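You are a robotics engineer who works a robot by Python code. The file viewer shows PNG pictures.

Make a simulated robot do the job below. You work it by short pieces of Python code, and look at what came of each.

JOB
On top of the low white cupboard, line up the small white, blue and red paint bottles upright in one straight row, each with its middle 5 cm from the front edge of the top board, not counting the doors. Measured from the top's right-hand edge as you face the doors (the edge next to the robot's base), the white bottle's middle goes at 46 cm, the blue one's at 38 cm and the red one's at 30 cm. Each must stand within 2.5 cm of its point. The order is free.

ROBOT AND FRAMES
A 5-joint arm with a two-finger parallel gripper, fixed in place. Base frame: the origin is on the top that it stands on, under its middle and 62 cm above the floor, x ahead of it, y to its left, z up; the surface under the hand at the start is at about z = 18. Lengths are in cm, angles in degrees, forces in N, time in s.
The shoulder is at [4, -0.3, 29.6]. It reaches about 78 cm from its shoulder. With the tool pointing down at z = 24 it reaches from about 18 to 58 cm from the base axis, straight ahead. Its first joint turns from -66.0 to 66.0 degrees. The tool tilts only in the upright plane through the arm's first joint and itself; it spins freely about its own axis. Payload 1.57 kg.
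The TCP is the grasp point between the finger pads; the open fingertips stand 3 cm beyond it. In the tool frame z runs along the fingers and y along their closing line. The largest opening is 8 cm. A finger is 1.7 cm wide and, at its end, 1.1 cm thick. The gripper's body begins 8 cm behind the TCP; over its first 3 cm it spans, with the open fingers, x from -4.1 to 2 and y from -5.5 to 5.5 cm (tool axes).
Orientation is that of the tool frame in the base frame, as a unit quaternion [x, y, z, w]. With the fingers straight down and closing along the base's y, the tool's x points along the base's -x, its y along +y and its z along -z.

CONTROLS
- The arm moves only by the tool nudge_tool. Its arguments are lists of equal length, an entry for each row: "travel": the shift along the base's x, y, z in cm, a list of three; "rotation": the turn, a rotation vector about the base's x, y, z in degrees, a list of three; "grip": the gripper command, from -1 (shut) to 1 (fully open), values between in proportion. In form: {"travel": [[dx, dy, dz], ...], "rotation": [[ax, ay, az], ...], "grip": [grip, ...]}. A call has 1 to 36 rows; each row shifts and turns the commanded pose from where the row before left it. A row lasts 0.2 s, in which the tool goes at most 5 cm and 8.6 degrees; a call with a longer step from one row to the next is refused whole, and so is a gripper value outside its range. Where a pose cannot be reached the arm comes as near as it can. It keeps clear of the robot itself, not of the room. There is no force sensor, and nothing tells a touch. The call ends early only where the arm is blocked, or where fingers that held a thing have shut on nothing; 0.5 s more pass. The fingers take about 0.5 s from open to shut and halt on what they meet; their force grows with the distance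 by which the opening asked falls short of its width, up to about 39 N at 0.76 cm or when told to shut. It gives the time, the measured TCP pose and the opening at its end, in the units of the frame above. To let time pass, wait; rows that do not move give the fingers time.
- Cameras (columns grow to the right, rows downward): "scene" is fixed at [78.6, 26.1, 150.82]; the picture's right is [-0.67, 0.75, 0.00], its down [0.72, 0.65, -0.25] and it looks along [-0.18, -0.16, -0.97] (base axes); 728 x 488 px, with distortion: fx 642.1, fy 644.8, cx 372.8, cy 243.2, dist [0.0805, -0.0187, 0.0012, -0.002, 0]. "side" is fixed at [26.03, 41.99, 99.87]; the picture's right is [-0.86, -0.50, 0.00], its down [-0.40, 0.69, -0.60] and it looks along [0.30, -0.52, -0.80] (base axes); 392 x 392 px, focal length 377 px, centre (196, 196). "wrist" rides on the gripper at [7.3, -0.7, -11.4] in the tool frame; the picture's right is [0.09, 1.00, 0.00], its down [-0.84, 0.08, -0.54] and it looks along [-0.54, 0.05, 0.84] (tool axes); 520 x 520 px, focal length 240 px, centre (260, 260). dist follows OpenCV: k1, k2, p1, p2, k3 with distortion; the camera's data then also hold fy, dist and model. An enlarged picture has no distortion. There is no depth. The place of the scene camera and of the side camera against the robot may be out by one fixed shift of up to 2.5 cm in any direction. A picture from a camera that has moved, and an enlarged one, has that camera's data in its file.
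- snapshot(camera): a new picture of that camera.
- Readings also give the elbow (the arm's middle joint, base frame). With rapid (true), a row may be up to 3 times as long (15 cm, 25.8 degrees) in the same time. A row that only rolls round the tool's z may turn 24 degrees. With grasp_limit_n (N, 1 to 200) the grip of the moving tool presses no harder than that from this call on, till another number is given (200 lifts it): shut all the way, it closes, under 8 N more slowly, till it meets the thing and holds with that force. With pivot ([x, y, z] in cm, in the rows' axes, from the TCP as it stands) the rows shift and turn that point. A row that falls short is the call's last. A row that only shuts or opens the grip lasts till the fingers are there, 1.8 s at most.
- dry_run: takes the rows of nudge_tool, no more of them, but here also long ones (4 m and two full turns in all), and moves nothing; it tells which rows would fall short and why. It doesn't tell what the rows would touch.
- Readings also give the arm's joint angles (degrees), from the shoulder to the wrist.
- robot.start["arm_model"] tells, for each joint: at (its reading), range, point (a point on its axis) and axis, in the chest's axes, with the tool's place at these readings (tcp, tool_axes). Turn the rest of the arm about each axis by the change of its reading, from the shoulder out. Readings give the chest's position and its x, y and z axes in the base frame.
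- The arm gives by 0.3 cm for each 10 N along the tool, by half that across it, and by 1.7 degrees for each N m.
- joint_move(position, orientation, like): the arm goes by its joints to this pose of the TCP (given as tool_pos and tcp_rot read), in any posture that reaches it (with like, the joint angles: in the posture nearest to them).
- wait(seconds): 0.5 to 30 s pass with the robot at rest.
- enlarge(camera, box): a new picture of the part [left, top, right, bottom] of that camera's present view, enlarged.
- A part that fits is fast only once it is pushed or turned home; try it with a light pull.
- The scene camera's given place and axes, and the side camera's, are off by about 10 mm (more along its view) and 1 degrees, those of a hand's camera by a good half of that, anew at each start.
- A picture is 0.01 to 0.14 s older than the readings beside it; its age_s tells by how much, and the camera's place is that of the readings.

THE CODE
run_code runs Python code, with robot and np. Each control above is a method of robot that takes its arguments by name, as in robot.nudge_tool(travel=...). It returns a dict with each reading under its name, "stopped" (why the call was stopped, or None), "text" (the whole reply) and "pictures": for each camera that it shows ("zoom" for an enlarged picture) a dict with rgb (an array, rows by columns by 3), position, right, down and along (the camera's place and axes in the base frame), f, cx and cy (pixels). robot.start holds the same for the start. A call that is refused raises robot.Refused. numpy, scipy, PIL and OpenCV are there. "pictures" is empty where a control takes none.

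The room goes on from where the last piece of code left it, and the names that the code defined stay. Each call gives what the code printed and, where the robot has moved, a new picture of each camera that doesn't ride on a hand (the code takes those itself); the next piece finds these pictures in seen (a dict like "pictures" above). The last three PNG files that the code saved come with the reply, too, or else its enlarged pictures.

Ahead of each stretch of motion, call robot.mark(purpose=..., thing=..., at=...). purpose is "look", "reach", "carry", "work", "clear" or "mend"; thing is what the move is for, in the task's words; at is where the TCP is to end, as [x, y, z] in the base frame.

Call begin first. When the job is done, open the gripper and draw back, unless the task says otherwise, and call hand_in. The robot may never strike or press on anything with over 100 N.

Request:
begin()

```text
The code runs in /workdir/runs/start0.
clock: 0.0
tool_pos: [33.39, -2.21, 37.09]
tcp_rot: [0.0, 1.0, 0.0, 0.001]
gripper_width: 7.99
joint angles: [3.7, -6.9, 0.0, 95.3, 0.0, 91.6, -3.7]
elbow: [3.1, -0.39, 55.44]
chest position: [0.05, 0.1, 29.6]
chest axes: [[1.0, 0.0, 0.0], [0.0, 1.0, 0.0], [0.0, 0.0, 1.0]]
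at 0 s; pictures: scene, side
```

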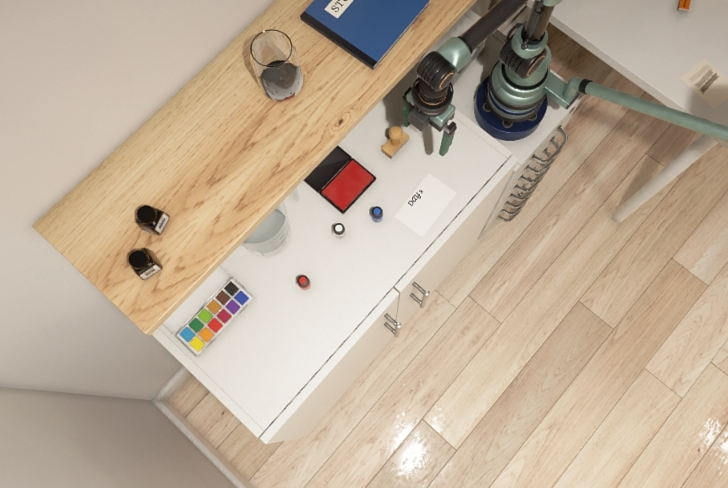

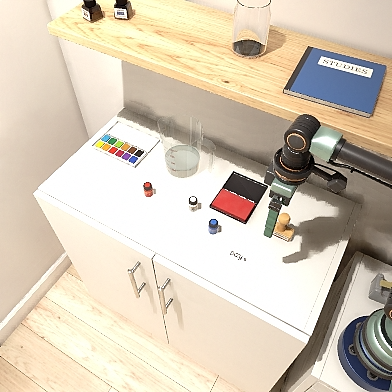

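```python
from PIL import Image
print(robot.start.keys())
print(robot.start['arm_model'])
print(robot.start['text'])
for k,v in robot.start['pictures'].items():
    print(k,{a:b for a,b in v.items() if a!='rgb'})
w=robot.snapshot(camera='wrist')
print(w.keys(), w['text'])
W0=w['pictures']['wrist']
print({a:b for a,b in W0.items() if a!='rgb'})
Image.fromarray(W0['rgb']).resize((1040,1040),Image.LANCZOS).save('w0.png')
Image.fromarray(robot.start['pictures']['scene']['rgb']).resize((1456,976),Image.LANCZOS).save('sc0.png')
Image.fromarray(robot.start['pictures']['side']['rgb']).resize((1176,1176),Image.LANCZOS).save('si0.png')
```

```text
dict_keys(['stopped', 'text', 'clock', 'tool_pos', 'tcp_rot', 'gripper_width', 'joint angles', 'elbow', 'chest position', 'chest axes', 'pictures', 'arm_model'])
{'at': [3.74, -6.91, 0.0, 95.31, -0.01, 91.59, -3.73], 'range': [[-64.0, 64.0], [-84.0, 118.0], [0.0, 0.0], [2.0, 147.0], [0.0, 0.0], [-107.0, 124.0], [-172.0, 172.0]], 'point': [[0.0, 0.0, -10.6], [3.99, -0.26, 0.0], [3.06, -0.2, 7.67], [3.26, -0.21, 25.86], [12.85, -0.84, 28.51], [33.36, -2.18, 29.09], [33.36, -2.18, 23.09]], 'axis': [[0.0, 0.0, -1.0], [0.0653, 0.9979, 0.0], [0.0, 0.0, 0.0], [0.0653, 0.9979, 0.0], [0.0, 0.0, 0.0], [0.0653, 0.9979, 0.0], [0.0001, 0.0, -1.0]], 'slides': [False, False, False, False, False, False, False], 'tcp': [33.36, -2.18, 7.59], 'tool_axes': [[-1.0, 0.0003, -0.0001], [0.0003, 1.0, 0.0], [0.0001, 0.0, -1.0]]}
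clock: 0.0
tool_pos: [33.39, -2.21, 37.09]
tcp_rot: [0.0, 1.0, 0.0, 0.001]
gripper_width: 7.99
joint angles: [3.7, -6.9, 0.0, 95.3, 0.0, 91.6, -3.7]
elbow: [3.1, -0.39, 55.44]
chest position: [0.05, 0.1, 29.6]
chest axes: [[1.0, 0.0, 0.0], [0.0, 1.0, 0.0], [0.0, 0.0, 1.0]]
scene {'position': array([ 78.6 ,  26.1 , 150.82]), 'right': array([-0.6662,  0.7458,  0.    ]), 'down': array([ 0.7227,  0.6456, -0.2466]), 'along': array([-0.1839, -0.1643, -0.9691]), 'f': 642.1, 'cx': 372.8, 'cy': 243.2, 'fy': 644.8, 'dist': array([ 0.0805, -0.0187,  0.0012, -0.002 ,  0.    ]), 'model': 'radial', 'age_s': 0.077}
wrist {'position': array([26.19, -2.77, 48.7 ]), 'right': array([-9.140e-02,  9.958e-01,  1.000e-04]), 'down': array([0.8379, 0.0769, 0.5405]), 'along': array([ 0.5382,  0.0495, -0.8414]), 'f': 239.5, 'cx': 260.0, 'cy': 260.0, 'age_s': 0.086}
side {'position': array([26.03, 41.99, 99.87]), 'right': array([-0.8635, -0.5043,  0.    ]), 'down': array([-0.4025,  0.6892, -0.6026]), 'along': array([ 0.3039, -0.5203, -0.7981]), 'f': 376.6, 'cx': 196.0, 'cy': 196.0, 'age_s': 0.079}
dict_keys(['stopped', 'text', 'taken', 'pictures']) taken
{'position': array([26.19, -2.77, 48.7 ]), 'right': array([-9.140e-02,  9.958e-01,  1.000e-04]), 'down': array([0.8379, 0.0769, 0.5405]), 'along': array([ 0.5382,  0.0495, -0.8414]), 'f': 239.5, 'cx': 260.0, 'cy': 260.0, 'age_s': 0.086}
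at 0 s; pictures: w0.png, sc0.png, si0.png
```

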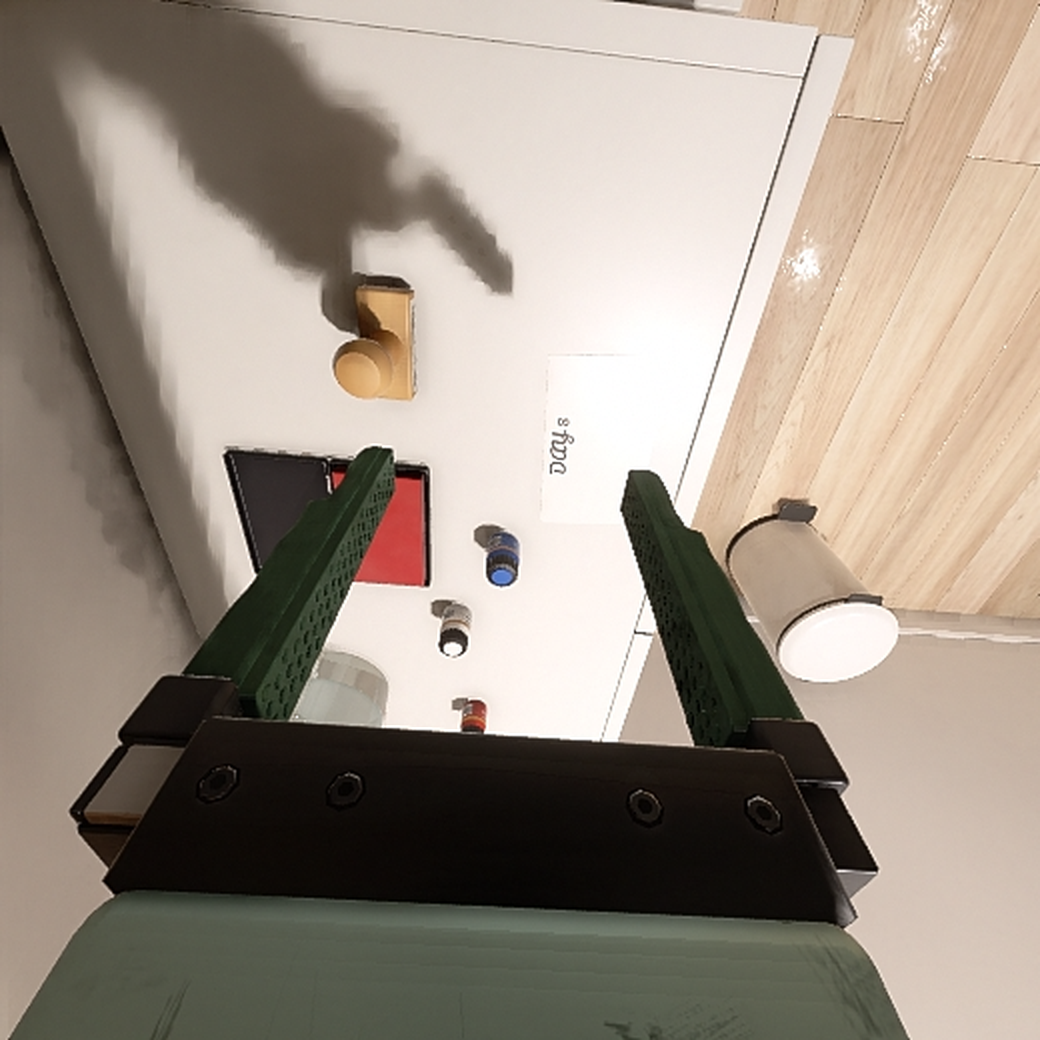

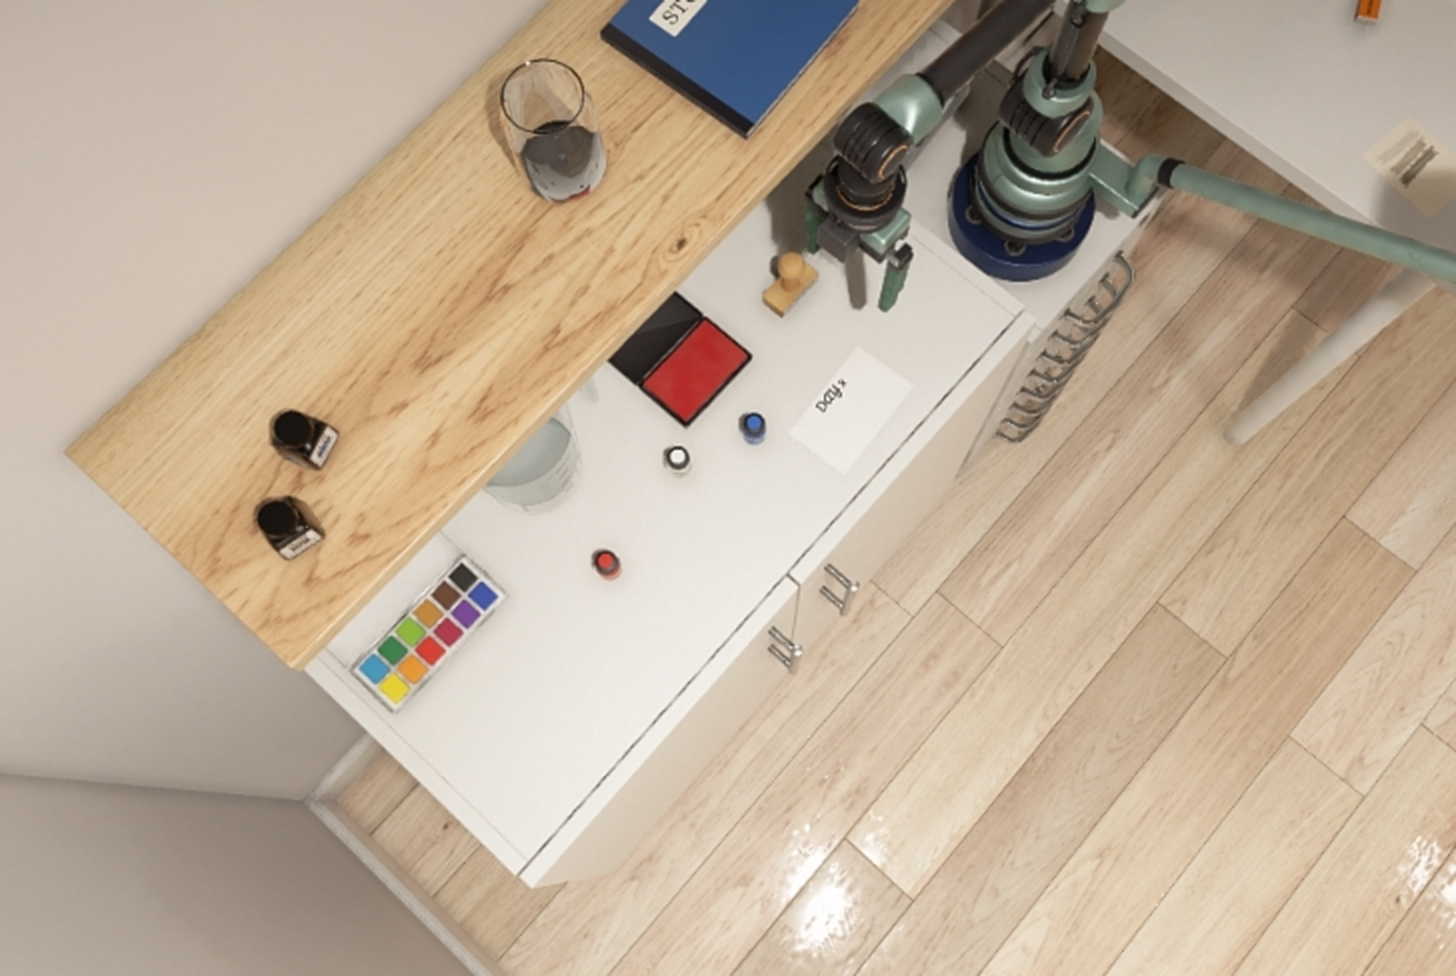

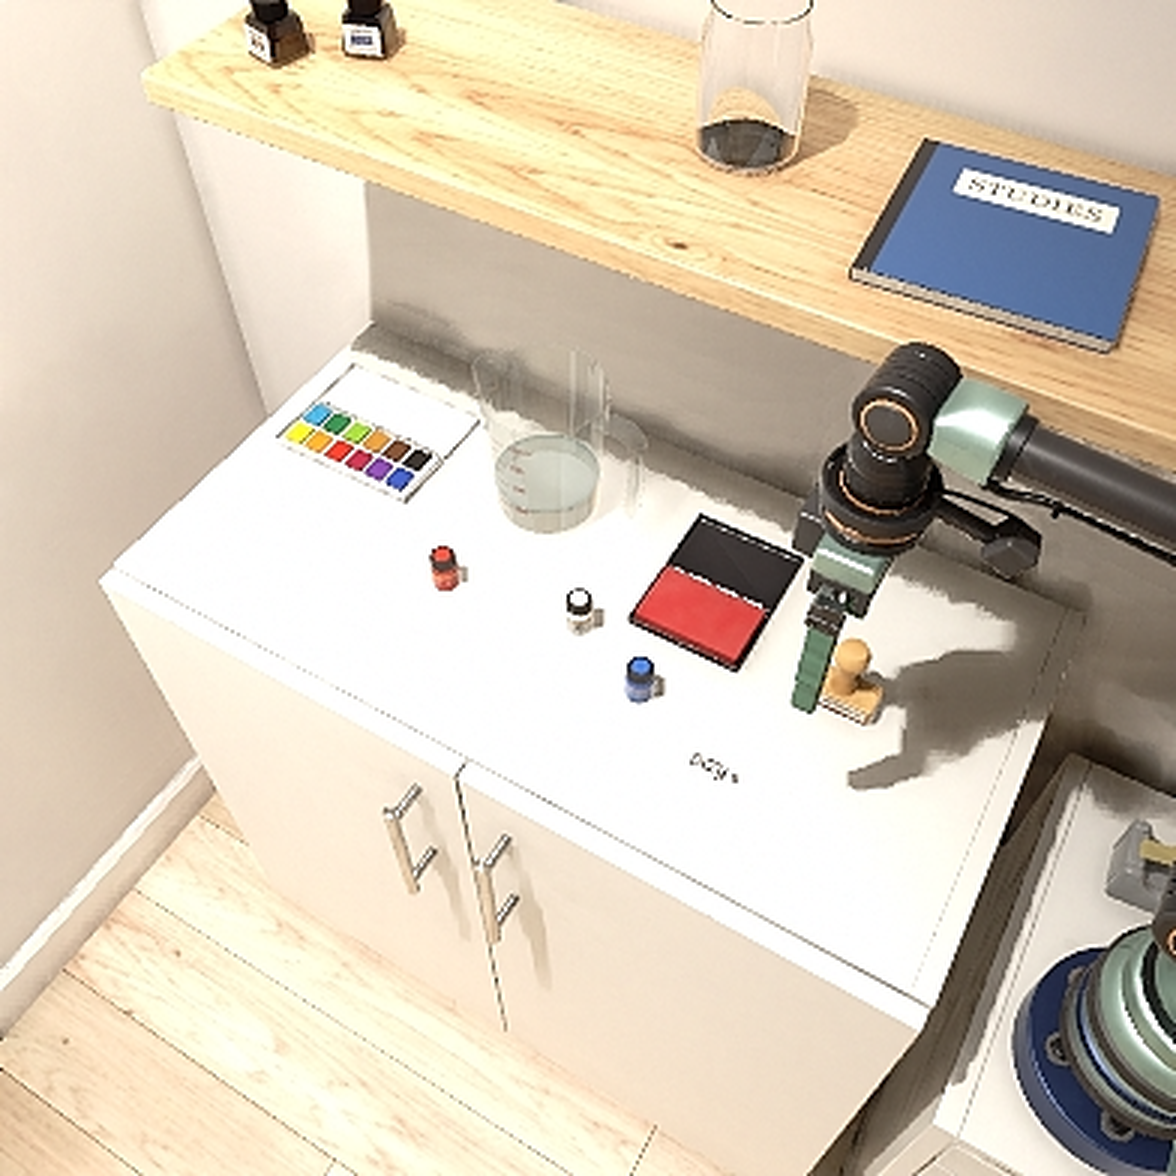

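```python
Z={}
def zoom(name,cam,box,save=True):
    r=robot.enlarge(camera=cam,box=box)
    p=r['pictures']['zoom']; Z[name]=p
    print(name,p['rgb'].shape,{a:b for a,b in p.items() if a!='rgb'})
    if save: Image.fromarray(p['rgb']).save(name+'.png')
    return p
zoom('sc_b','scene',[280,180,400,300])
zoom('si_b','side',[130,160,230,260])
zoom('w_b','wrist',[180,240,310,370])
```

```text
sc_b (485, 728, 3) {'position': array([ 78.6 ,  26.1 , 150.82]), 'right': array([-0.6662,  0.7458,  0.    ]), 'down': array([ 0.7227,  0.6456, -0.2466]), 'along': array([-0.1839, -0.1643, -0.9691]), 'f': 2608.9, 'cx': 496.7, 'cy': 255.6, 'age_s': 0.077}
si_b (392, 392, 3) {'position': array([26.03, 41.99, 99.87]), 'right': array([-0.8635, -0.5043,  0.    ]), 'down': array([-0.4025,  0.6892, -0.6026]), 'along': array([ 0.3039, -0.5203, -0.7981]), 'f': 1476.3, 'cx': 258.7, 'cy': 141.1, 'age_s': 0.079}
w_b (520, 520, 3) {'position': array([26.19, -2.77, 48.7 ]), 'right': array([-9.140e-02,  9.958e-01,  1.000e-04]), 'down': array([0.8379, 0.0769, 0.5405]), 'along': array([ 0.5382,  0.0495, -0.8414]), 'f': 957.9, 'cx': 320.0, 'cy': 80.0, 'age_s': 0.086}
at 0 s; pictures: sc_b.png, si_b.png, w_b.png
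```

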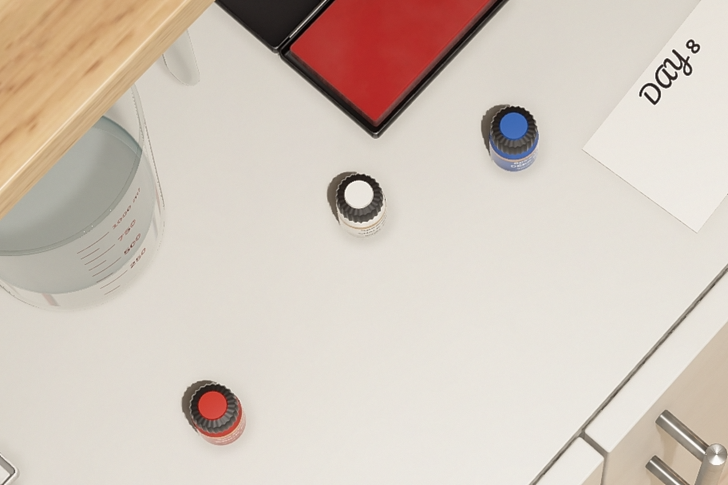

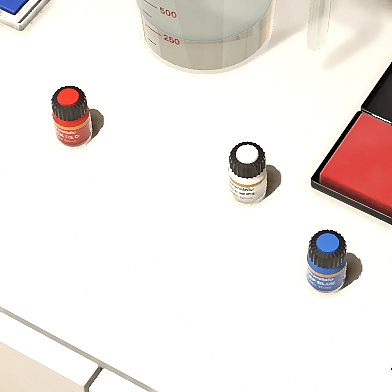

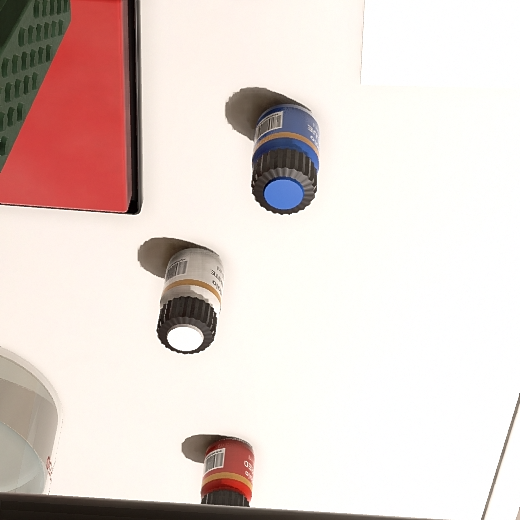

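```python
zoom('sc_c','scene',[420,110,540,190])
zoom('si_c','side',[270,280,340,350])
zoom('w_c','wrist',[350,0,440,90])
```

```text
sc_c (485, 728, 3) {'position': array([ 78.6 ,  26.1 , 150.82]), 'right': array([-0.6662,  0.7458,  0.    ]), 'down': array([ 0.7227,  0.6456, -0.2466]), 'along': array([-0.1839, -0.1643, -0.9691]), 'f': 3913.4, 'cx': -287.2, 'cy': 806.4, 'age_s': 0.077}
si_c (392, 392, 3) {'position': array([26.03, 41.99, 99.87]), 'right': array([-0.8635, -0.5043,  0.    ]), 'down': array([-0.4025,  0.6892, -0.6026]), 'along': array([ 0.3039, -0.5203, -0.7981]), 'f': 2109.0, 'cx': -414.4, 'cy': -470.4, 'age_s': 0.079}
w_c (520, 520, 3) {'position': array([26.19, -2.77, 48.7 ]), 'right': array([-9.140e-02,  9.958e-01,  1.000e-04]), 'down': array([0.8379, 0.0769, 0.5405]), 'along': array([ 0.5382,  0.0495, -0.8414]), 'f': 1383.6, 'cx': -520.0, 'cy': 1502.2, 'age_s': 0.086}
at 0 s; pictures: sc_c.png, si_c.png, w_c.png
```

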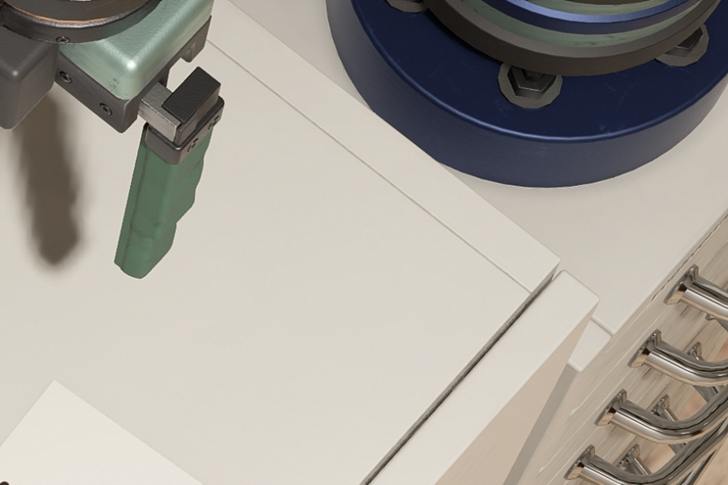

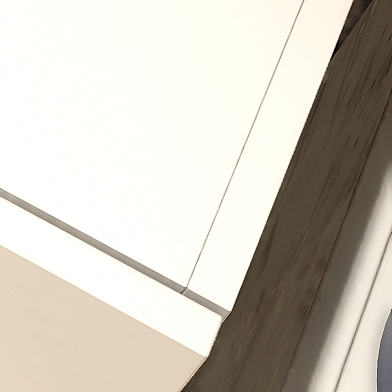

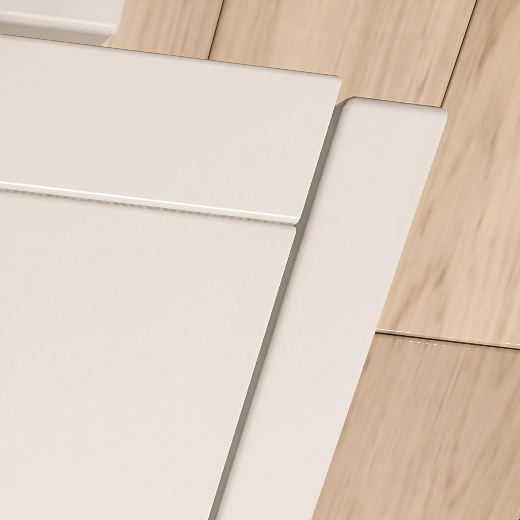

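```python
zoom('sc_d','scene',[200,380,320,460])
zoom('si_d','side',[20,150,90,220])
zoom('w_d','wrist',[270,270,360,360])
```

```text
sc_d (485, 728, 3) {'position': array([ 78.6 ,  26.1 , 150.82]), 'right': array([-0.6662,  0.7458,  0.    ]), 'down': array([ 0.7227,  0.6456, -0.2466]), 'along': array([-0.1839, -0.1643, -0.9691]), 'f': 3937.1, 'cx': 1047.5, 'cy': -825.4, 'age_s': 0.077}
si_d (392, 392, 3) {'position': array([26.03, 41.99, 99.87]), 'right': array([-0.8635, -0.5043,  0.    ]), 'down': array([-0.4025,  0.6892, -0.6026]), 'along': array([ 0.3039, -0.5203, -0.7981]), 'f': 2109.0, 'cx': 985.6, 'cy': 257.6, 'age_s': 0.079}
w_d (520, 520, 3) {'position': array([26.19, -2.77, 48.7 ]), 'right': array([-9.140e-02,  9.958e-01,  1.000e-04]), 'down': array([0.8379, 0.0769, 0.5405]), 'along': array([ 0.5382,  0.0495, -0.8414]), 'f': 1383.6, 'cx': -57.8, 'cy': -57.8, 'age_s': 0.086}
at 0 s; pictures: sc_d.png, si_d.png, w_d.png
```

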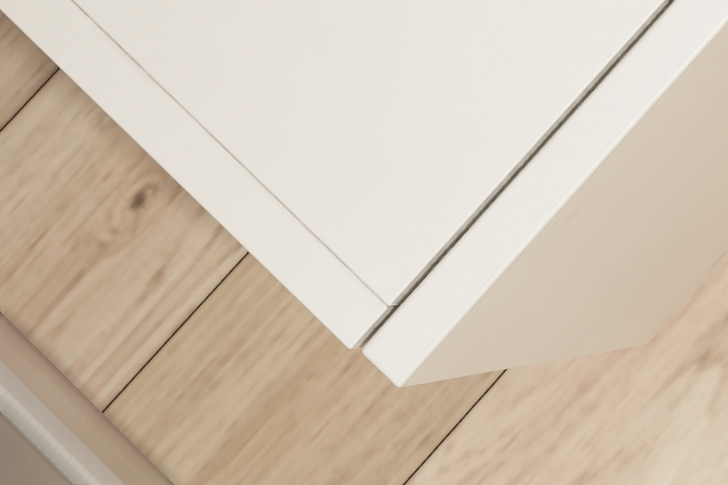

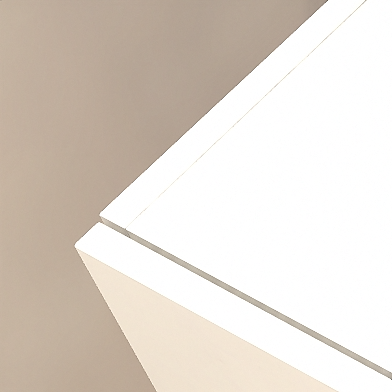

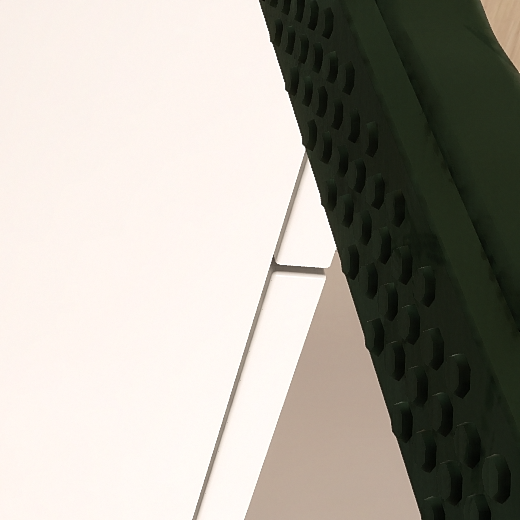

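```python
zoom('sc_e','scene',[300,120,480,240])
zoom('si_e','side',[200,165,305,270])
zoom('w_e','wrist',[100,100,360,360])
```

```text
sc_e (485, 728, 3) {'position': array([ 78.6 ,  26.1 , 150.82]), 'right': array([-0.6662,  0.7458,  0.    ]), 'down': array([ 0.7227,  0.6456, -0.2466]), 'along': array([-0.1839, -0.1643, -0.9691]), 'f': 2600.8, 'cx': 294.3, 'cy': 497.0, 'age_s': 0.077}
si_e (392, 392, 3) {'position': array([26.03, 41.99, 99.87]), 'right': array([-0.8635, -0.5043,  0.    ]), 'down': array([-0.4025,  0.6892, -0.6026]), 'along': array([ 0.3039, -0.5203, -0.7981]), 'f': 1406.0, 'cx': -14.9, 'cy': 115.7, 'age_s': 0.079}
w_e (520, 520, 3) {'position': array([26.19, -2.77, 48.7 ]), 'right': array([-9.140e-02,  9.958e-01,  1.000e-04]), 'down': array([0.8379, 0.0769, 0.5405]), 'along': array([ 0.5382,  0.0495, -0.8414]), 'f': 478.9, 'cx': 320.0, 'cy': 320.0, 'age_s': 0.086}
at 0 s; pictures: sc_e.png, si_e.png, w_e.png
```

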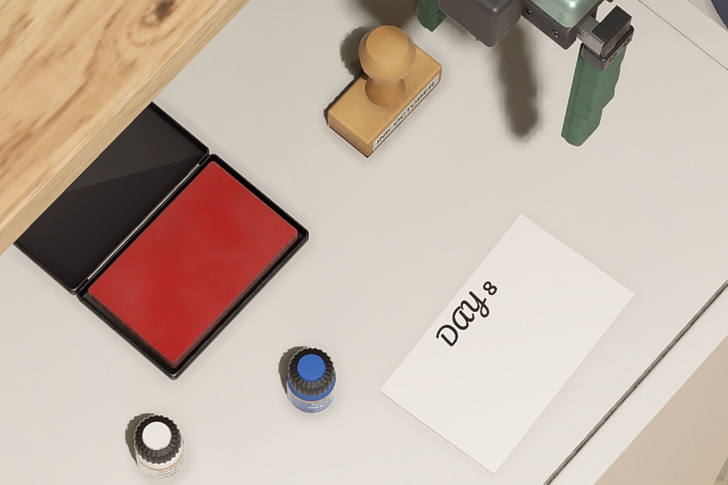

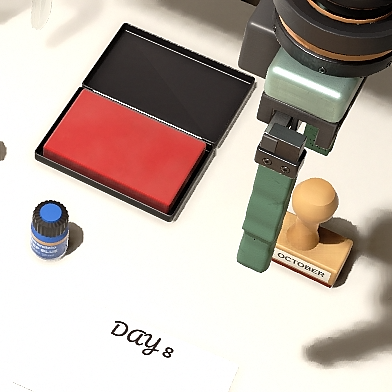

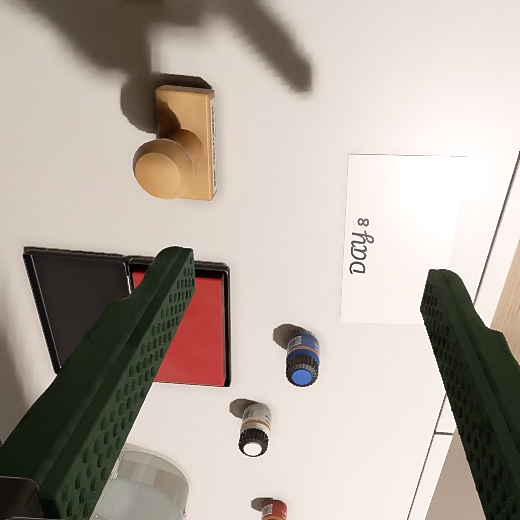

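```python
from scipy.spatial.transform import Rotation as Rot
from scipy.optimize import least_squares
import cv2
def ray(p,u,v):
    d=p['along']+p['right']*(u-p['cx'])/p['f']+p['down']*(v-p['cy'])/p['f']
    return np.array(p['position'],float),d/np.linalg.norm(d)
def hit(p,u,v,z):
    o,d=ray(p,u,v); return o+d*(z-o[2])/d[2]
def proj(p,X):
    d=np.array(X,float)-p['position']; z=d@p['along']
    return np.array([p['cx']+p['f']*(d@p['right'])/z,p['cy']+p['f']*(d@p['down'])/z])
obs={
'A':[('sc_c',560,261),('si_c',231,311),('w_c',342,77)],
'A2':[('sc_c',531,293),('si_c',186,288),('w_c',297,224)],
'B':[('sc_d',351,349),('si_d',99,215)],
'B2':[('sc_d',388,306),('si_d',126,231)],
'M':[('sc_b',582,434),('si_b',102,367),('w_d',275,268)],
'M2':[('sc_b',607,456),('si_b',88,386),('w_d',327,271)],
'red':[('sc_b',212,405),('si_b',68,97)],
'white':[('sc_b',358,194),('si_b',248,153),('w_b',185,337)],
'blue':[('sc_b',514,126),('si_b',328,242),('w_b',283,193)],
'c1':[('sc_e',521,213),('w_e',349,154)],
'c2':[('sc_b',583,149),('w_b',361,83)],
'c3':[('sc_e',634,294)],
'c4':[('sc_e',493,473)],
'eight':[('sc_e',490,288),('si_e',167,352),('w_e',363,222)],
}
for k,o in obs.items():
    z=22.5 if k in('red','white','blue') else 18
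    print(k,[(n,hit(Z[n],u,v,z)[:2].round(1).tolist()) for n,u,v in o])
p=zoom('w_f','wrist',[160,200,360,330],save=False)
T=np.array(robot.start['tool_pos']); R0=Rot.from_quat(robot.start['tcp_rot'])
def overlay(name,pts,scale=2):
    p=Z[name]; im=cv2.resize(p['rgb'],None,fx=scale,fy=scale,interpolation=cv2.INTER_CUBIC)
    for X in pts:
        u=proj(p,X)*scale; cv2.circle(im,(int(round(u[0])),int(round(u[1]))),3,(255,0,255),-1)
    Image.fromarray(im).save(name+'_o.png')
tips=[T+R0.apply([sx*.85,sy*y,3]) for sx in(-1,1) for sy in (-1,1) for y in (4,5.1)]
overlay('w_f',tips); overlay('sc_c',tips); overlay('si_e',tips)
```

```text
A [('sc_c', [17.7, 12.9]), ('si_c', [17.3, 8.4]), ('w_c', [17.8, 10.2])]
A2 [('sc_c', [19.3, 12.9]), ('si_c', [19.0, 8.4]), ('w_c', [19.6, 10.2])]
B [('sc_d', [97.6, 12.9]), ('si_d', [96.3, 8.4])]
B2 [('sc_d', [95.9, 12.9]), ('si_d', [94.5, 8.5])]
M [('sc_b', [57.5, 13.2]), ('si_b', [56.7, 8.8]), ('w_d', [56.9, 10.4])]
M2 [('sc_b', [57.6, 14.9]), ('si_b', [56.7, 10.3]), ('w_d', [56.8, 12.1])]
red [('sc_b', [69.5, -1.1]), ('si_b', [68.4, -5.2])]
white [('sc_b', [56.5, -3.1]), ('si_b', [55.6, -7.3]), ('w_b', [55.4, -5.4])]
blue [('sc_b', [48.5, 0.4]), ('si_b', [47.8, -3.8]), ('w_b', [47.8, -2.1])]
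c1 [('sc_e', [33.4, 2.2]), ('w_e', [33.4, -0.3])]
c2 [('sc_b', [46.0, 3.1]), ('w_b', [45.8, 0.6])]
c3 [('sc_e', [32.8, 9.7])]
c4 [('sc_e', [45.4, 10.5])]
eight [('sc_e', [37.7, 3.7]), ('si_e', [37.4, -0.8]), ('w_e', [37.8, 1.2])]
w_f (520, 520, 3) {'position': array([26.19, -2.77, 48.7 ]), 'right': array([-9.140e-02,  9.958e-01,  1.000e-04]), 'down': array([0.8379, 0.0769, 0.5405]), 'along': array([ 0.5382,  0.0495, -0.8414]), 'f': 622.6, 'cx': 260.0, 'cy': 247.0, 'age_s': 0.086}
at 0 s; pictures: w_f_o.png, sc_c_o.png, si_e_o.png
```

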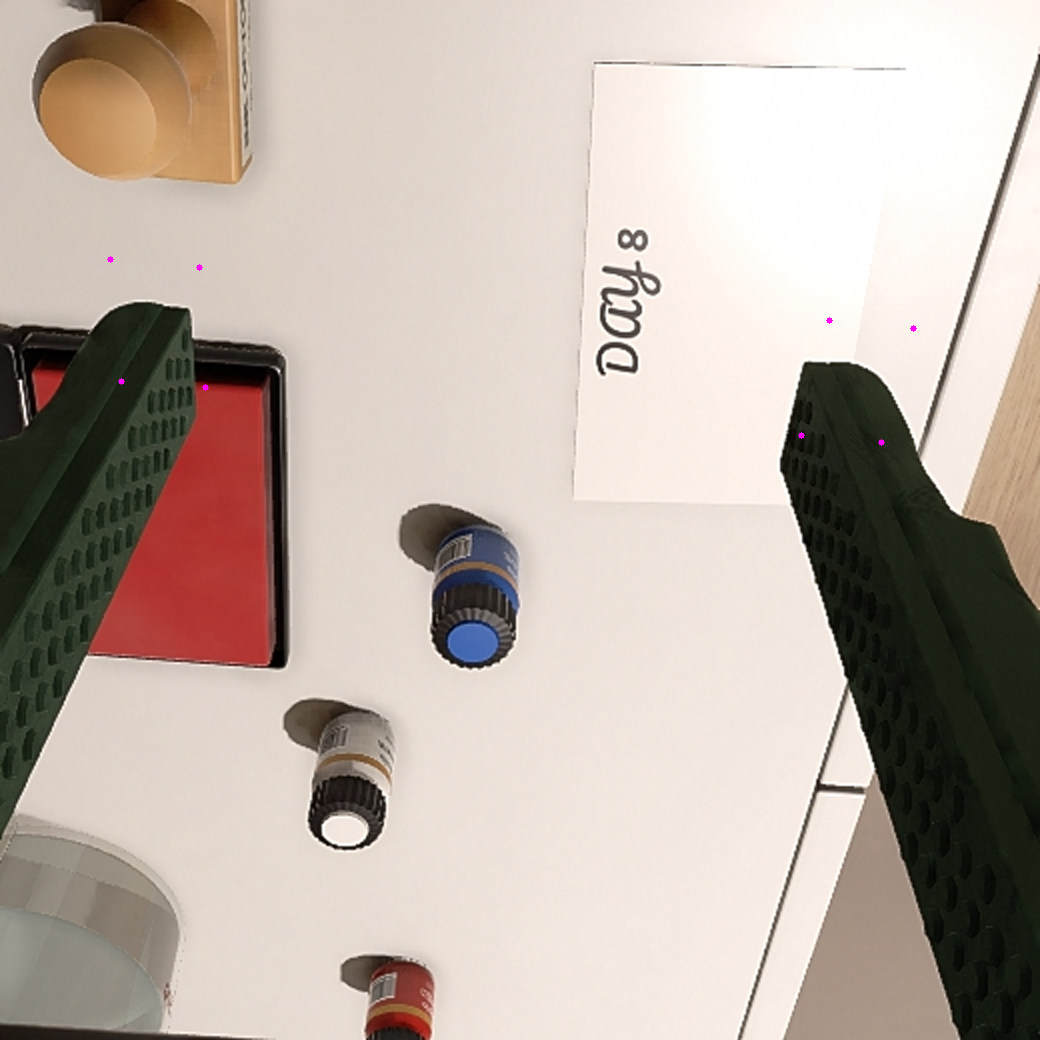

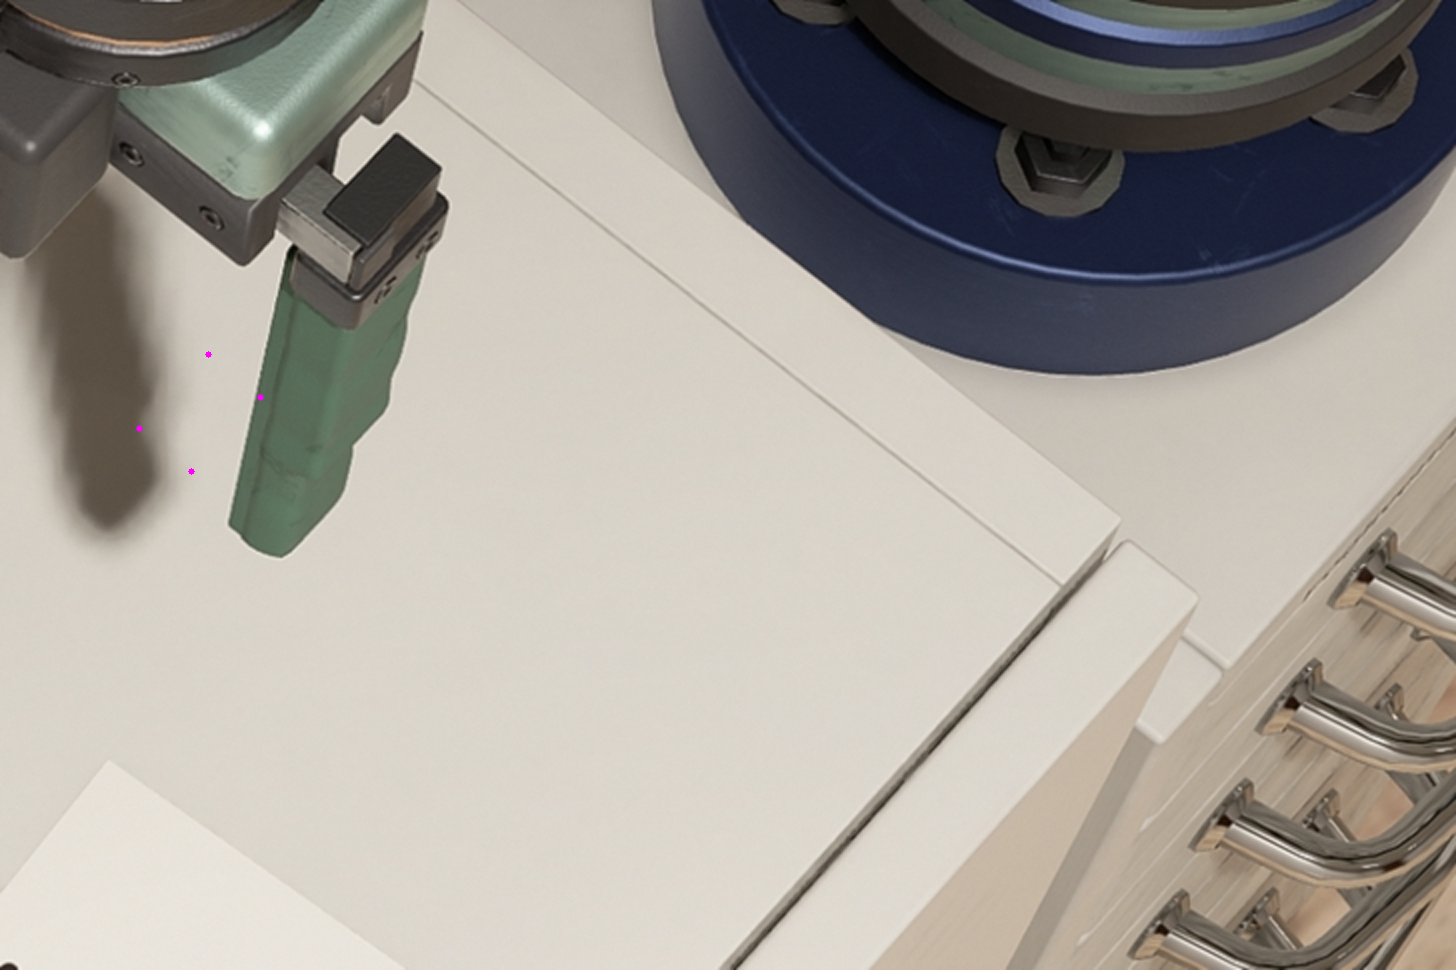

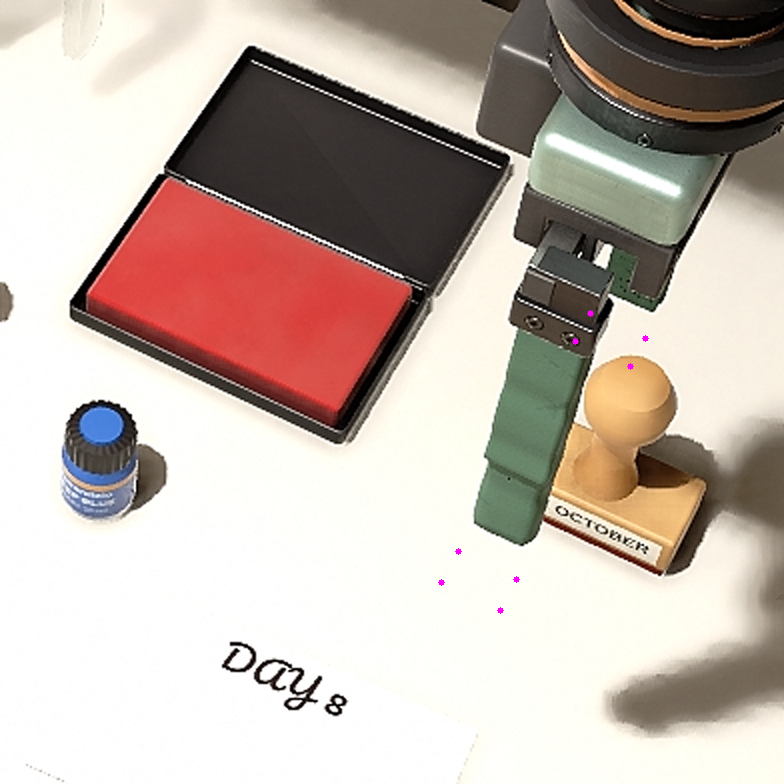

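```python
def camof(n): return {'sc':0,'si':1,'w':2}[n.split('_')[0].rstrip('0123456789')]
POSE={}  # wrist picture -> tool pose
for n in Z:
    if camof(n)==2: POSE[n]=(T.copy(),R0)
def corr(n,c):
    p=Z[n]; i=camof(n); q=dict(p); dp=c[6*i:6*i+3]; rv=np.radians(c[6*i+3:6*i+6])
    if i==2:
        t,R=POSE[n]; dp=R.apply(dp); rv=R.apply(rv)
    r=Rot.from_rotvec(rv)
    q['position']=p['position']+dp
    for k in('right','down','along'): q[k]=r.apply(p[k])
    return q
known=[ # picture,u,v,point,sigma px
 ('w_f',189/2,309/2,T+R0.apply([.75,-4,3]),2),('w_f',194/2,415/2,T+R0.apply([-.75,-4,3]),2),
 ('w_f',804/2,363/2,T+R0.apply([.75,4,3]),2),('w_f',781/2,465/2,T+R0.apply([-.75,4,3]),2),
 ('sc_c',229/2,524/2,T+R0.apply([-.75,4,3]),4),
 ('si_e',502/2,538/2,T+R0.apply([0,4.95,2.9]),3)]
flat=['A','A2','B','B2','c1','c2','c3','c4','eight']; caps=['red','white','blue']
def BA(verbose=True):
    names=list(obs)
    x0=np.r_[np.zeros(18),18,22.5,np.concatenate([hit(Z[obs[k][0][0]],*obs[k][0][1:3],22.5 if k in caps else 18) for k in names])]
    def res(x):
        c=x[:18]; C={n:corr(n,c) for n in Z if camof(n)!=2 or n in POSE}; P=dict(zip(names,x[20:].reshape(-1,3)))
        r=list(c/np.r_[[1.8]*3,[.8]*3,[1.8]*3,[.8]*3,[.4]*3,[.5]*3]); r.append((x[18]-18)/.5)
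        for k in names:
            for n,u,v in obs[k]: r+=list((proj(C[n],P[k])-[u,v])/1.5)
            if k in flat: r.append((P[k][2]-x[18])/.03)
            if k in caps: r.append((P[k][2]-x[19])/.03)
        for n,u,v,X,s in known: r+=list((proj(C[n],X)-[u,v])/s)
        return np.array(r)
    s=least_squares(res,x0); x=s.x; cov=np.linalg.inv(s.jac.T@s.jac); sd=np.sqrt(np.diag(cov))
    P=dict(zip(names,x[20:].reshape(-1,3)))
    if verbose:
        print('cost',s.cost,len(s.fun),len(x),'max',abs(s.fun).max()); print(x[:18].reshape(3,6).round(2),x[18:20].round(2),sd[18:20].round(2))
        for k,e in zip(names,sd[20:].reshape(-1,3)): print(k,P[k].round(2),e.round(2))
    return x[:18],P
c,P=BA()
```

```text
cost 9.269918307115148 109 62 max 1.5420144360679966
[[-0.53 -1.33 -2.13 -0.46  0.28  0.31]
 [-0.54  0.69  0.17  0.85 -0.21  0.37]
 [ 0.62  0.14 -0.02 -0.05 -0.24 -0.12]] [17.98 21.92] [0.23 0.21]
A [17.29 10.36 17.97] [0.15 0.15 0.23]
A2 [19.03 10.37 17.97] [0.14 0.15 0.23]
B [96.26 10.82 17.98] [0.58 0.36 0.23]
B2 [94.51 10.79 17.97] [0.56 0.35 0.23]
M [56.73 10.84 17.77] [0.24 0.19 0.28]
M2 [56.71 12.49 17.79] [0.24 0.2  0.28]
red [68.59 -3.25 21.92] [0.33 0.22 0.22]
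white [55.73 -5.28 21.92] [0.23 0.16 0.21]
blue [47.83 -1.87 21.93] [0.17 0.12 0.21]
c1 [32.92 -0.14 17.98] [0.11 0.12 0.23]
c2 [45.39  0.84 17.98] [0.16 0.13 0.23]
c3 [32.35  7.28 17.98] [0.13 0.14 0.23]
c4 [44.8   8.18 17.98] [0.17 0.16 0.23]
eight [37.28  1.4  17.98] [0.12 0.12 0.23]
at 0 s; pictures: none, as the robot has not moved
```

```python
Z['si_full']=robot.start['pictures']['side']
zoom('sc_full','scene',[0,0,728,488],save=False)
sc=robot.start['pictures']['scene']
K=np.array([[sc['f'],0,sc['cx']],[0,sc['fy'],sc['cy']],[0,0,1]])
def und(u,v):
    x,y=cv2.undistortPoints(np.array([[[u,v]]],float),K,sc['dist'])[0,0]; p=Z['sc_full']; return p['cx']+p['f']*x,p['cy']+p['f']*y
def tri(l):
    A=np.zeros((3,3));b=np.zeros(3)
    for n,u,v in l:
        o,d=ray(corr(n,c),u,v); M=np.eye(3)-np.outer(d,d);A+=M;b+=M@o
    return np.linalg.solve(A,b)
sh=tri([('sc_full',*und(296/2,667/2)),('si_full',143/3,75/3)]);print('shelf corner',sh)
print('knot',tri([('sc_full',*und(681/2,243/2)),('si_full',679/3,245/3)]))
print('shelf edge',hit(corr('sc_full',c),*und(700/2,260/2),sh[2]))
print('stamp',tri([('sc_e',387,48),('si_e',316,192),('w_e',158,175)]))
print('pad corner',tri([('sc_b',376,133),('si_b',312,181)]))
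print('jug foot',hit(corr('si_b',c),205,70,18),hit(corr('si_b',c),150,48,18),hit(corr('si_b',c),270,40,18))
def ori(x,y,tilt):
    return Rot.from_euler('z',np.arctan2(y-0.0,x))*Rot.from_euler('y',-tilt,degrees=True)*Rot.from_quat([0,1,0,0])
print(ori(60,0,30).apply([0,0,1]))
for tilt in (25,30,33):
  for X in ([67.8,-3.2,21.6],[67.8,-3.2,27],[62.8,5.6,21.6],[62.8,5.6,27],[46.8,5.5,21.6]):
    r=robot.dry_run(travel=[(np.array(X)-T).tolist()],rotation=[(ori(X[0],X[1],tilt)*R0.inv()).as_rotvec(degrees=True).tolist()],grip=[.5])
    print(tilt,X,r['text'][:200])
zoom('si_g','side',[250,105,360,215]); zoom('si_h','side',[135,100,235,200])
```

```text
sc_full (485, 728, 3) {'position': array([ 78.6 ,  26.1 , 150.82]), 'right': array([-0.6662,  0.7458,  0.    ]), 'down': array([ 0.7227,  0.6456, -0.2466]), 'along': array([-0.1839, -0.1643, -0.9691]), 'f': 648.3, 'cx': 368.1, 'cy': 242.1, 'age_s': 0.077}
shelf corner [90.92925648 -6.0198496  58.34781131]
knot [49.67833522 -7.83460237 58.45036747]
shelf edge [49.67500275 -5.88142041 58.34781131]
stamp [33.12928014 -9.87933284 25.09115366]
pad corner [52.11980754 -7.64338033 18.46594061]
jug foot [ 63.6743094  -12.47436186  18.        ] [ 68.21163604 -12.21633074  18.        ] [ 61.06999505 -17.23914139  18.        ]
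[ 0.5        0.        -0.8660254]
25 [67.8, -3.2, 21.6] every row is in reach
25 [67.8, -3.2, 27] would fall short: row 1 (row 1: the arm is stretched; short by 1.9 cm and 1.0 degrees; no clear posture reaches the last pose from here; it does with the tool turned by [-1.0, -15.0, 0.0] degrees abou
25 [62.8, 5.6, 21.6] every row is in reach
25 [62.8, 5.6, 27] every row is in reach
25 [46.8, 5.5, 21.6] every row is in reach
30 [67.8, -3.2, 21.6] every row is in reach
30 [67.8, -3.2, 27] every row is in reach
30 [62.8, 5.6, 21.6] every row is in reach
30 [62.8, 5.6, 27] every row is in reach
30 [46.8, 5.5, 21.6] every row is in reach
33 [67.8, -3.2, 21.6] every row is in reach
33 [67.8, -3.2, 27] every row is in reach
33 [62.8, 5.6, 21.6] every row is in reach
33 [62.8, 5.6, 27] every row is in reach
33 [46.8, 5.5, 21.6] every row is in reach
si_g (392, 392, 3) {'position': array([26.03, 41.99, 99.87]), 'right': array([-0.8635, -0.5043,  0.    ]), 'down': array([-0.4025,  0.6892, -0.6026]), 'along': array([ 0.3039, -0.5203, -0.7981]), 'f': 1342.1, 'cx': -192.4, 'cy': 324.3, 'age_s': 0.079}
si_h (392, 392, 3) {'position': array([26.03, 41.99, 99.87]), 'right': array([-0.8635, -0.5043,  0.    ]), 'down': array([-0.4025,  0.6892, -0.6026]), 'along': array([ 0.3039, -0.5203, -0.7981]), 'f': 1476.3, 'cx': 239.1, 'cy': 376.3, 'age_s': 0.079}
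at 0 s; pictures: scene, side, si_g.png, si_h.png
```

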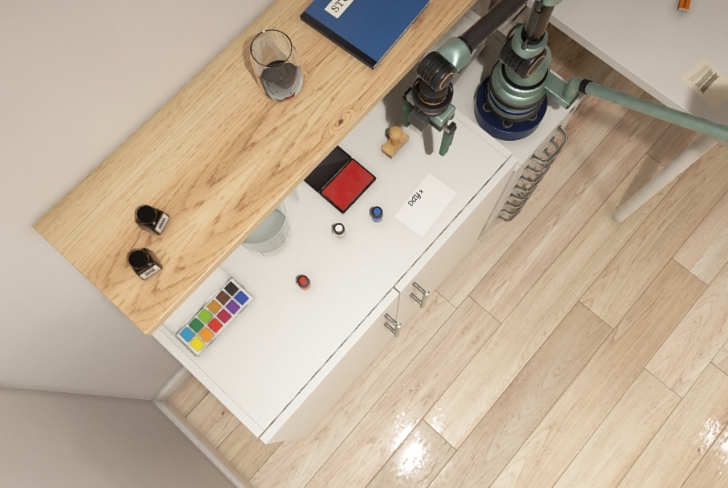

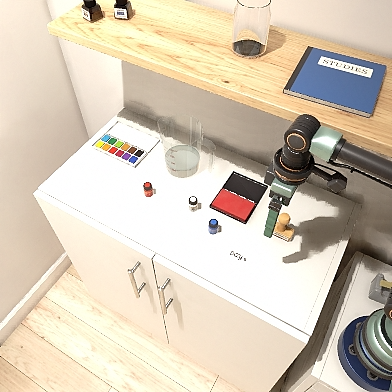

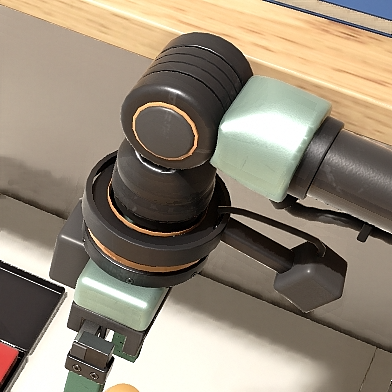

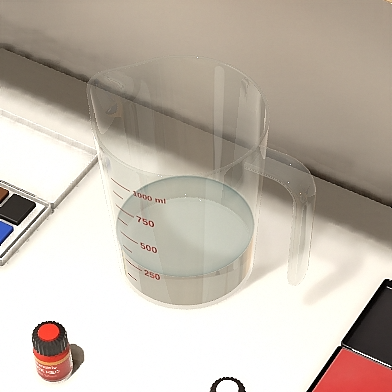

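```python
from scipy.interpolate import PchipInterpolator
cmd={'p':np.array([33.37,-2.19,37.15]),'tilt':0.,'roll':3.74,'g':1.}
def O(p,tilt,roll=0): return ori(p[0],p[1],tilt)*Rot.from_euler('z',-roll,degrees=True)
print((O(cmd['p'],0,3.74)*R0.inv()).as_rotvec(degrees=True))
def plan(wps):
    # wps: (row index, xyz, tilt, grip)
    t=[0]+[w[0] for w in wps]
    Y=[np.r_[cmd['p'],cmd['tilt'],cmd['roll'],cmd['g']]]+[np.r_[w[1],w[2],0,w[3]] for w in wps]
    f=PchipInterpolator([-1]+t+[t[-1]+1],[Y[0]]+Y+[Y[-1]])
    return f(np.arange(t[-1]+1))
def rows(S):
    Rs=[O(s[:3],s[3],s[4]) for s in S]
    return dict(travel=np.diff(S[:,:3],axis=0).tolist(),rotation=[(b*a.inv()).as_rotvec(degrees=True).tolist() for a,b in zip(Rs,Rs[1:])],grip=np.clip(S[1:,5],-1,1).tolist())
def go(S,**kw):
    global last
    a=rows(S); d=robot.dry_run(**a)
    assert 'every row' in d['text'],d['text']
    last=robot.nudge_tool(**a,**kw)
    cmd.update(p=S[-1,:3].copy(),tilt=S[-1,3],roll=S[-1,4],g=S[-1,5])
    print('cmd',cmd['p'].round(2),'got',last['tool_pos'],'w',last['gripper_width'],'stop',last['stopped'],'rot err',(Rot.from_quat(last['tcp_rot'])*O(cmd['p'],cmd['tilt']).inv()).as_rotvec(degrees=True).round(2),last['joint angles'],last['elbow'])
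    return last
def grasp_tcp(xy,tilt,ztop=18.0,tip=1.0,cross=2.0):
    xy=np.array(xy[:2],float); u=xy/np.linalg.norm(xy); t=np.radians(tilt)
    z=ztop+tip+3*np.cos(t)
    return np.r_[xy-u*(z-ztop-cross)*np.tan(t),z]
def back(p,tilt,d): return p-O(p,tilt).apply([0,0,d])
gw=grasp_tcp(P['white'],20); pre=back(gw,20,5.5); print(gw,pre)
S=plan([(6,[45.0,-2.3,30.0],12,.55),(12,pre,20,.3)])
for s in S: print(s.round(1), (s[:3]-O(s[:3],s[3]).apply([0,0,21.5])).round(1))
robot.mark(purpose='reach',thing='white paint bottle',at=gw.tolist())
go(S)
def wz(name,box,save=True):
    zoom(name,'wrist',box,save); POSE[name]=(np.array(last['tool_pos']),Rot.from_quat(last['tcp_rot']))
wz('w1_a',[0,0,520,520]); wz('w1_b',[180,170,340,330]); zoom('si1_a','side',[160,130,260,230])
```

```text
[ 1.48120002e-05  1.14591520e-01 -1.48120002e-02]
[55.06923011 -5.21962029 21.81907786] [53.19651256 -5.04211873 26.98738728]
[33.4 -2.2 37.2  0.   3.7  1. ] [33.4 -2.2 58.6]
[34.  -2.2 36.7  0.7  3.5  1. ] [33.8 -2.2 58.2]
[35.7 -2.2 35.6  2.4  2.8  0.9] [34.8 -2.1 57.1]
[38.  -2.2 34.1  4.8  1.9  0.8] [36.2 -2.1 55.5]
[40.6 -2.2 32.5  7.5  1.   0.7] [37.8 -2.1 53.8]
[43.  -2.3 31.  10.   0.3  0.6] [39.3 -2.1 52.2]
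[45.  -2.3 30.  12.   0.   0.6] [40.5 -2.1 51. ]
[46.7 -2.5 29.3 13.7  0.   0.5] [41.6 -2.3 50.2]
[48.5 -3.  28.6 15.5  0.   0.4] [42.8 -2.7 49.3]
[50.3 -3.7 28.  17.2  0.   0.4] [44.  -3.2 48.5]
[51.8 -4.3 27.5 18.6  0.   0.3] [44.9 -3.8 47.8]
[52.8 -4.8 27.1 19.6  0.   0.3] [45.6 -4.2 47.4]
[53.2 -5.  27.  20.   0.   0.3] [45.9 -4.3 47.2]
cmd [53.2  -5.04 26.99] got [53.34, -5.15, 27.05] w 5.21 stop None rot err [-0.09  0.17  0.04] [5.5, 23.1, 0.0, 81.2, 0.0, 55.9, -0.1] [16.13, -1.47, 52.44]
w1_a (520, 520, 3) {'position': array([42.5 , -4.6 , 35.32]), 'right': array([ 0.0084,  0.9995, -0.0323]), 'down': array([0.6096, 0.0205, 0.7925]), 'along': array([ 0.7927, -0.0263, -0.6091]), 'f': 239.5, 'cx': 260.0, 'cy': 260.0, 'age_s': 0.106}
w1_b (520, 520, 3) {'position': array([42.5 , -4.6 , 35.32]), 'right': array([ 0.0084,  0.9995, -0.0323]), 'down': array([0.6096, 0.0205, 0.7925]), 'along': array([ 0.7927, -0.0263, -0.6091]), 'f': 778.3, 'cx': 260.0, 'cy': 292.5, 'age_s': 0.106}
si1_a (392, 392, 3) {'position': array([26.03, 41.99, 99.87]), 'right': array([-0.8635, -0.5043,  0.    ]), 'down': array([-0.4025,  0.6892, -0.6026]), 'along': array([ 0.3039, -0.5203, -0.7981]), 'f': 1476.3, 'cx': 141.1, 'cy': 258.7, 'age_s': 0.099}
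at 3 s; pictures: scene, side, w1_a.png, w1_b.png, si1_a.png
```

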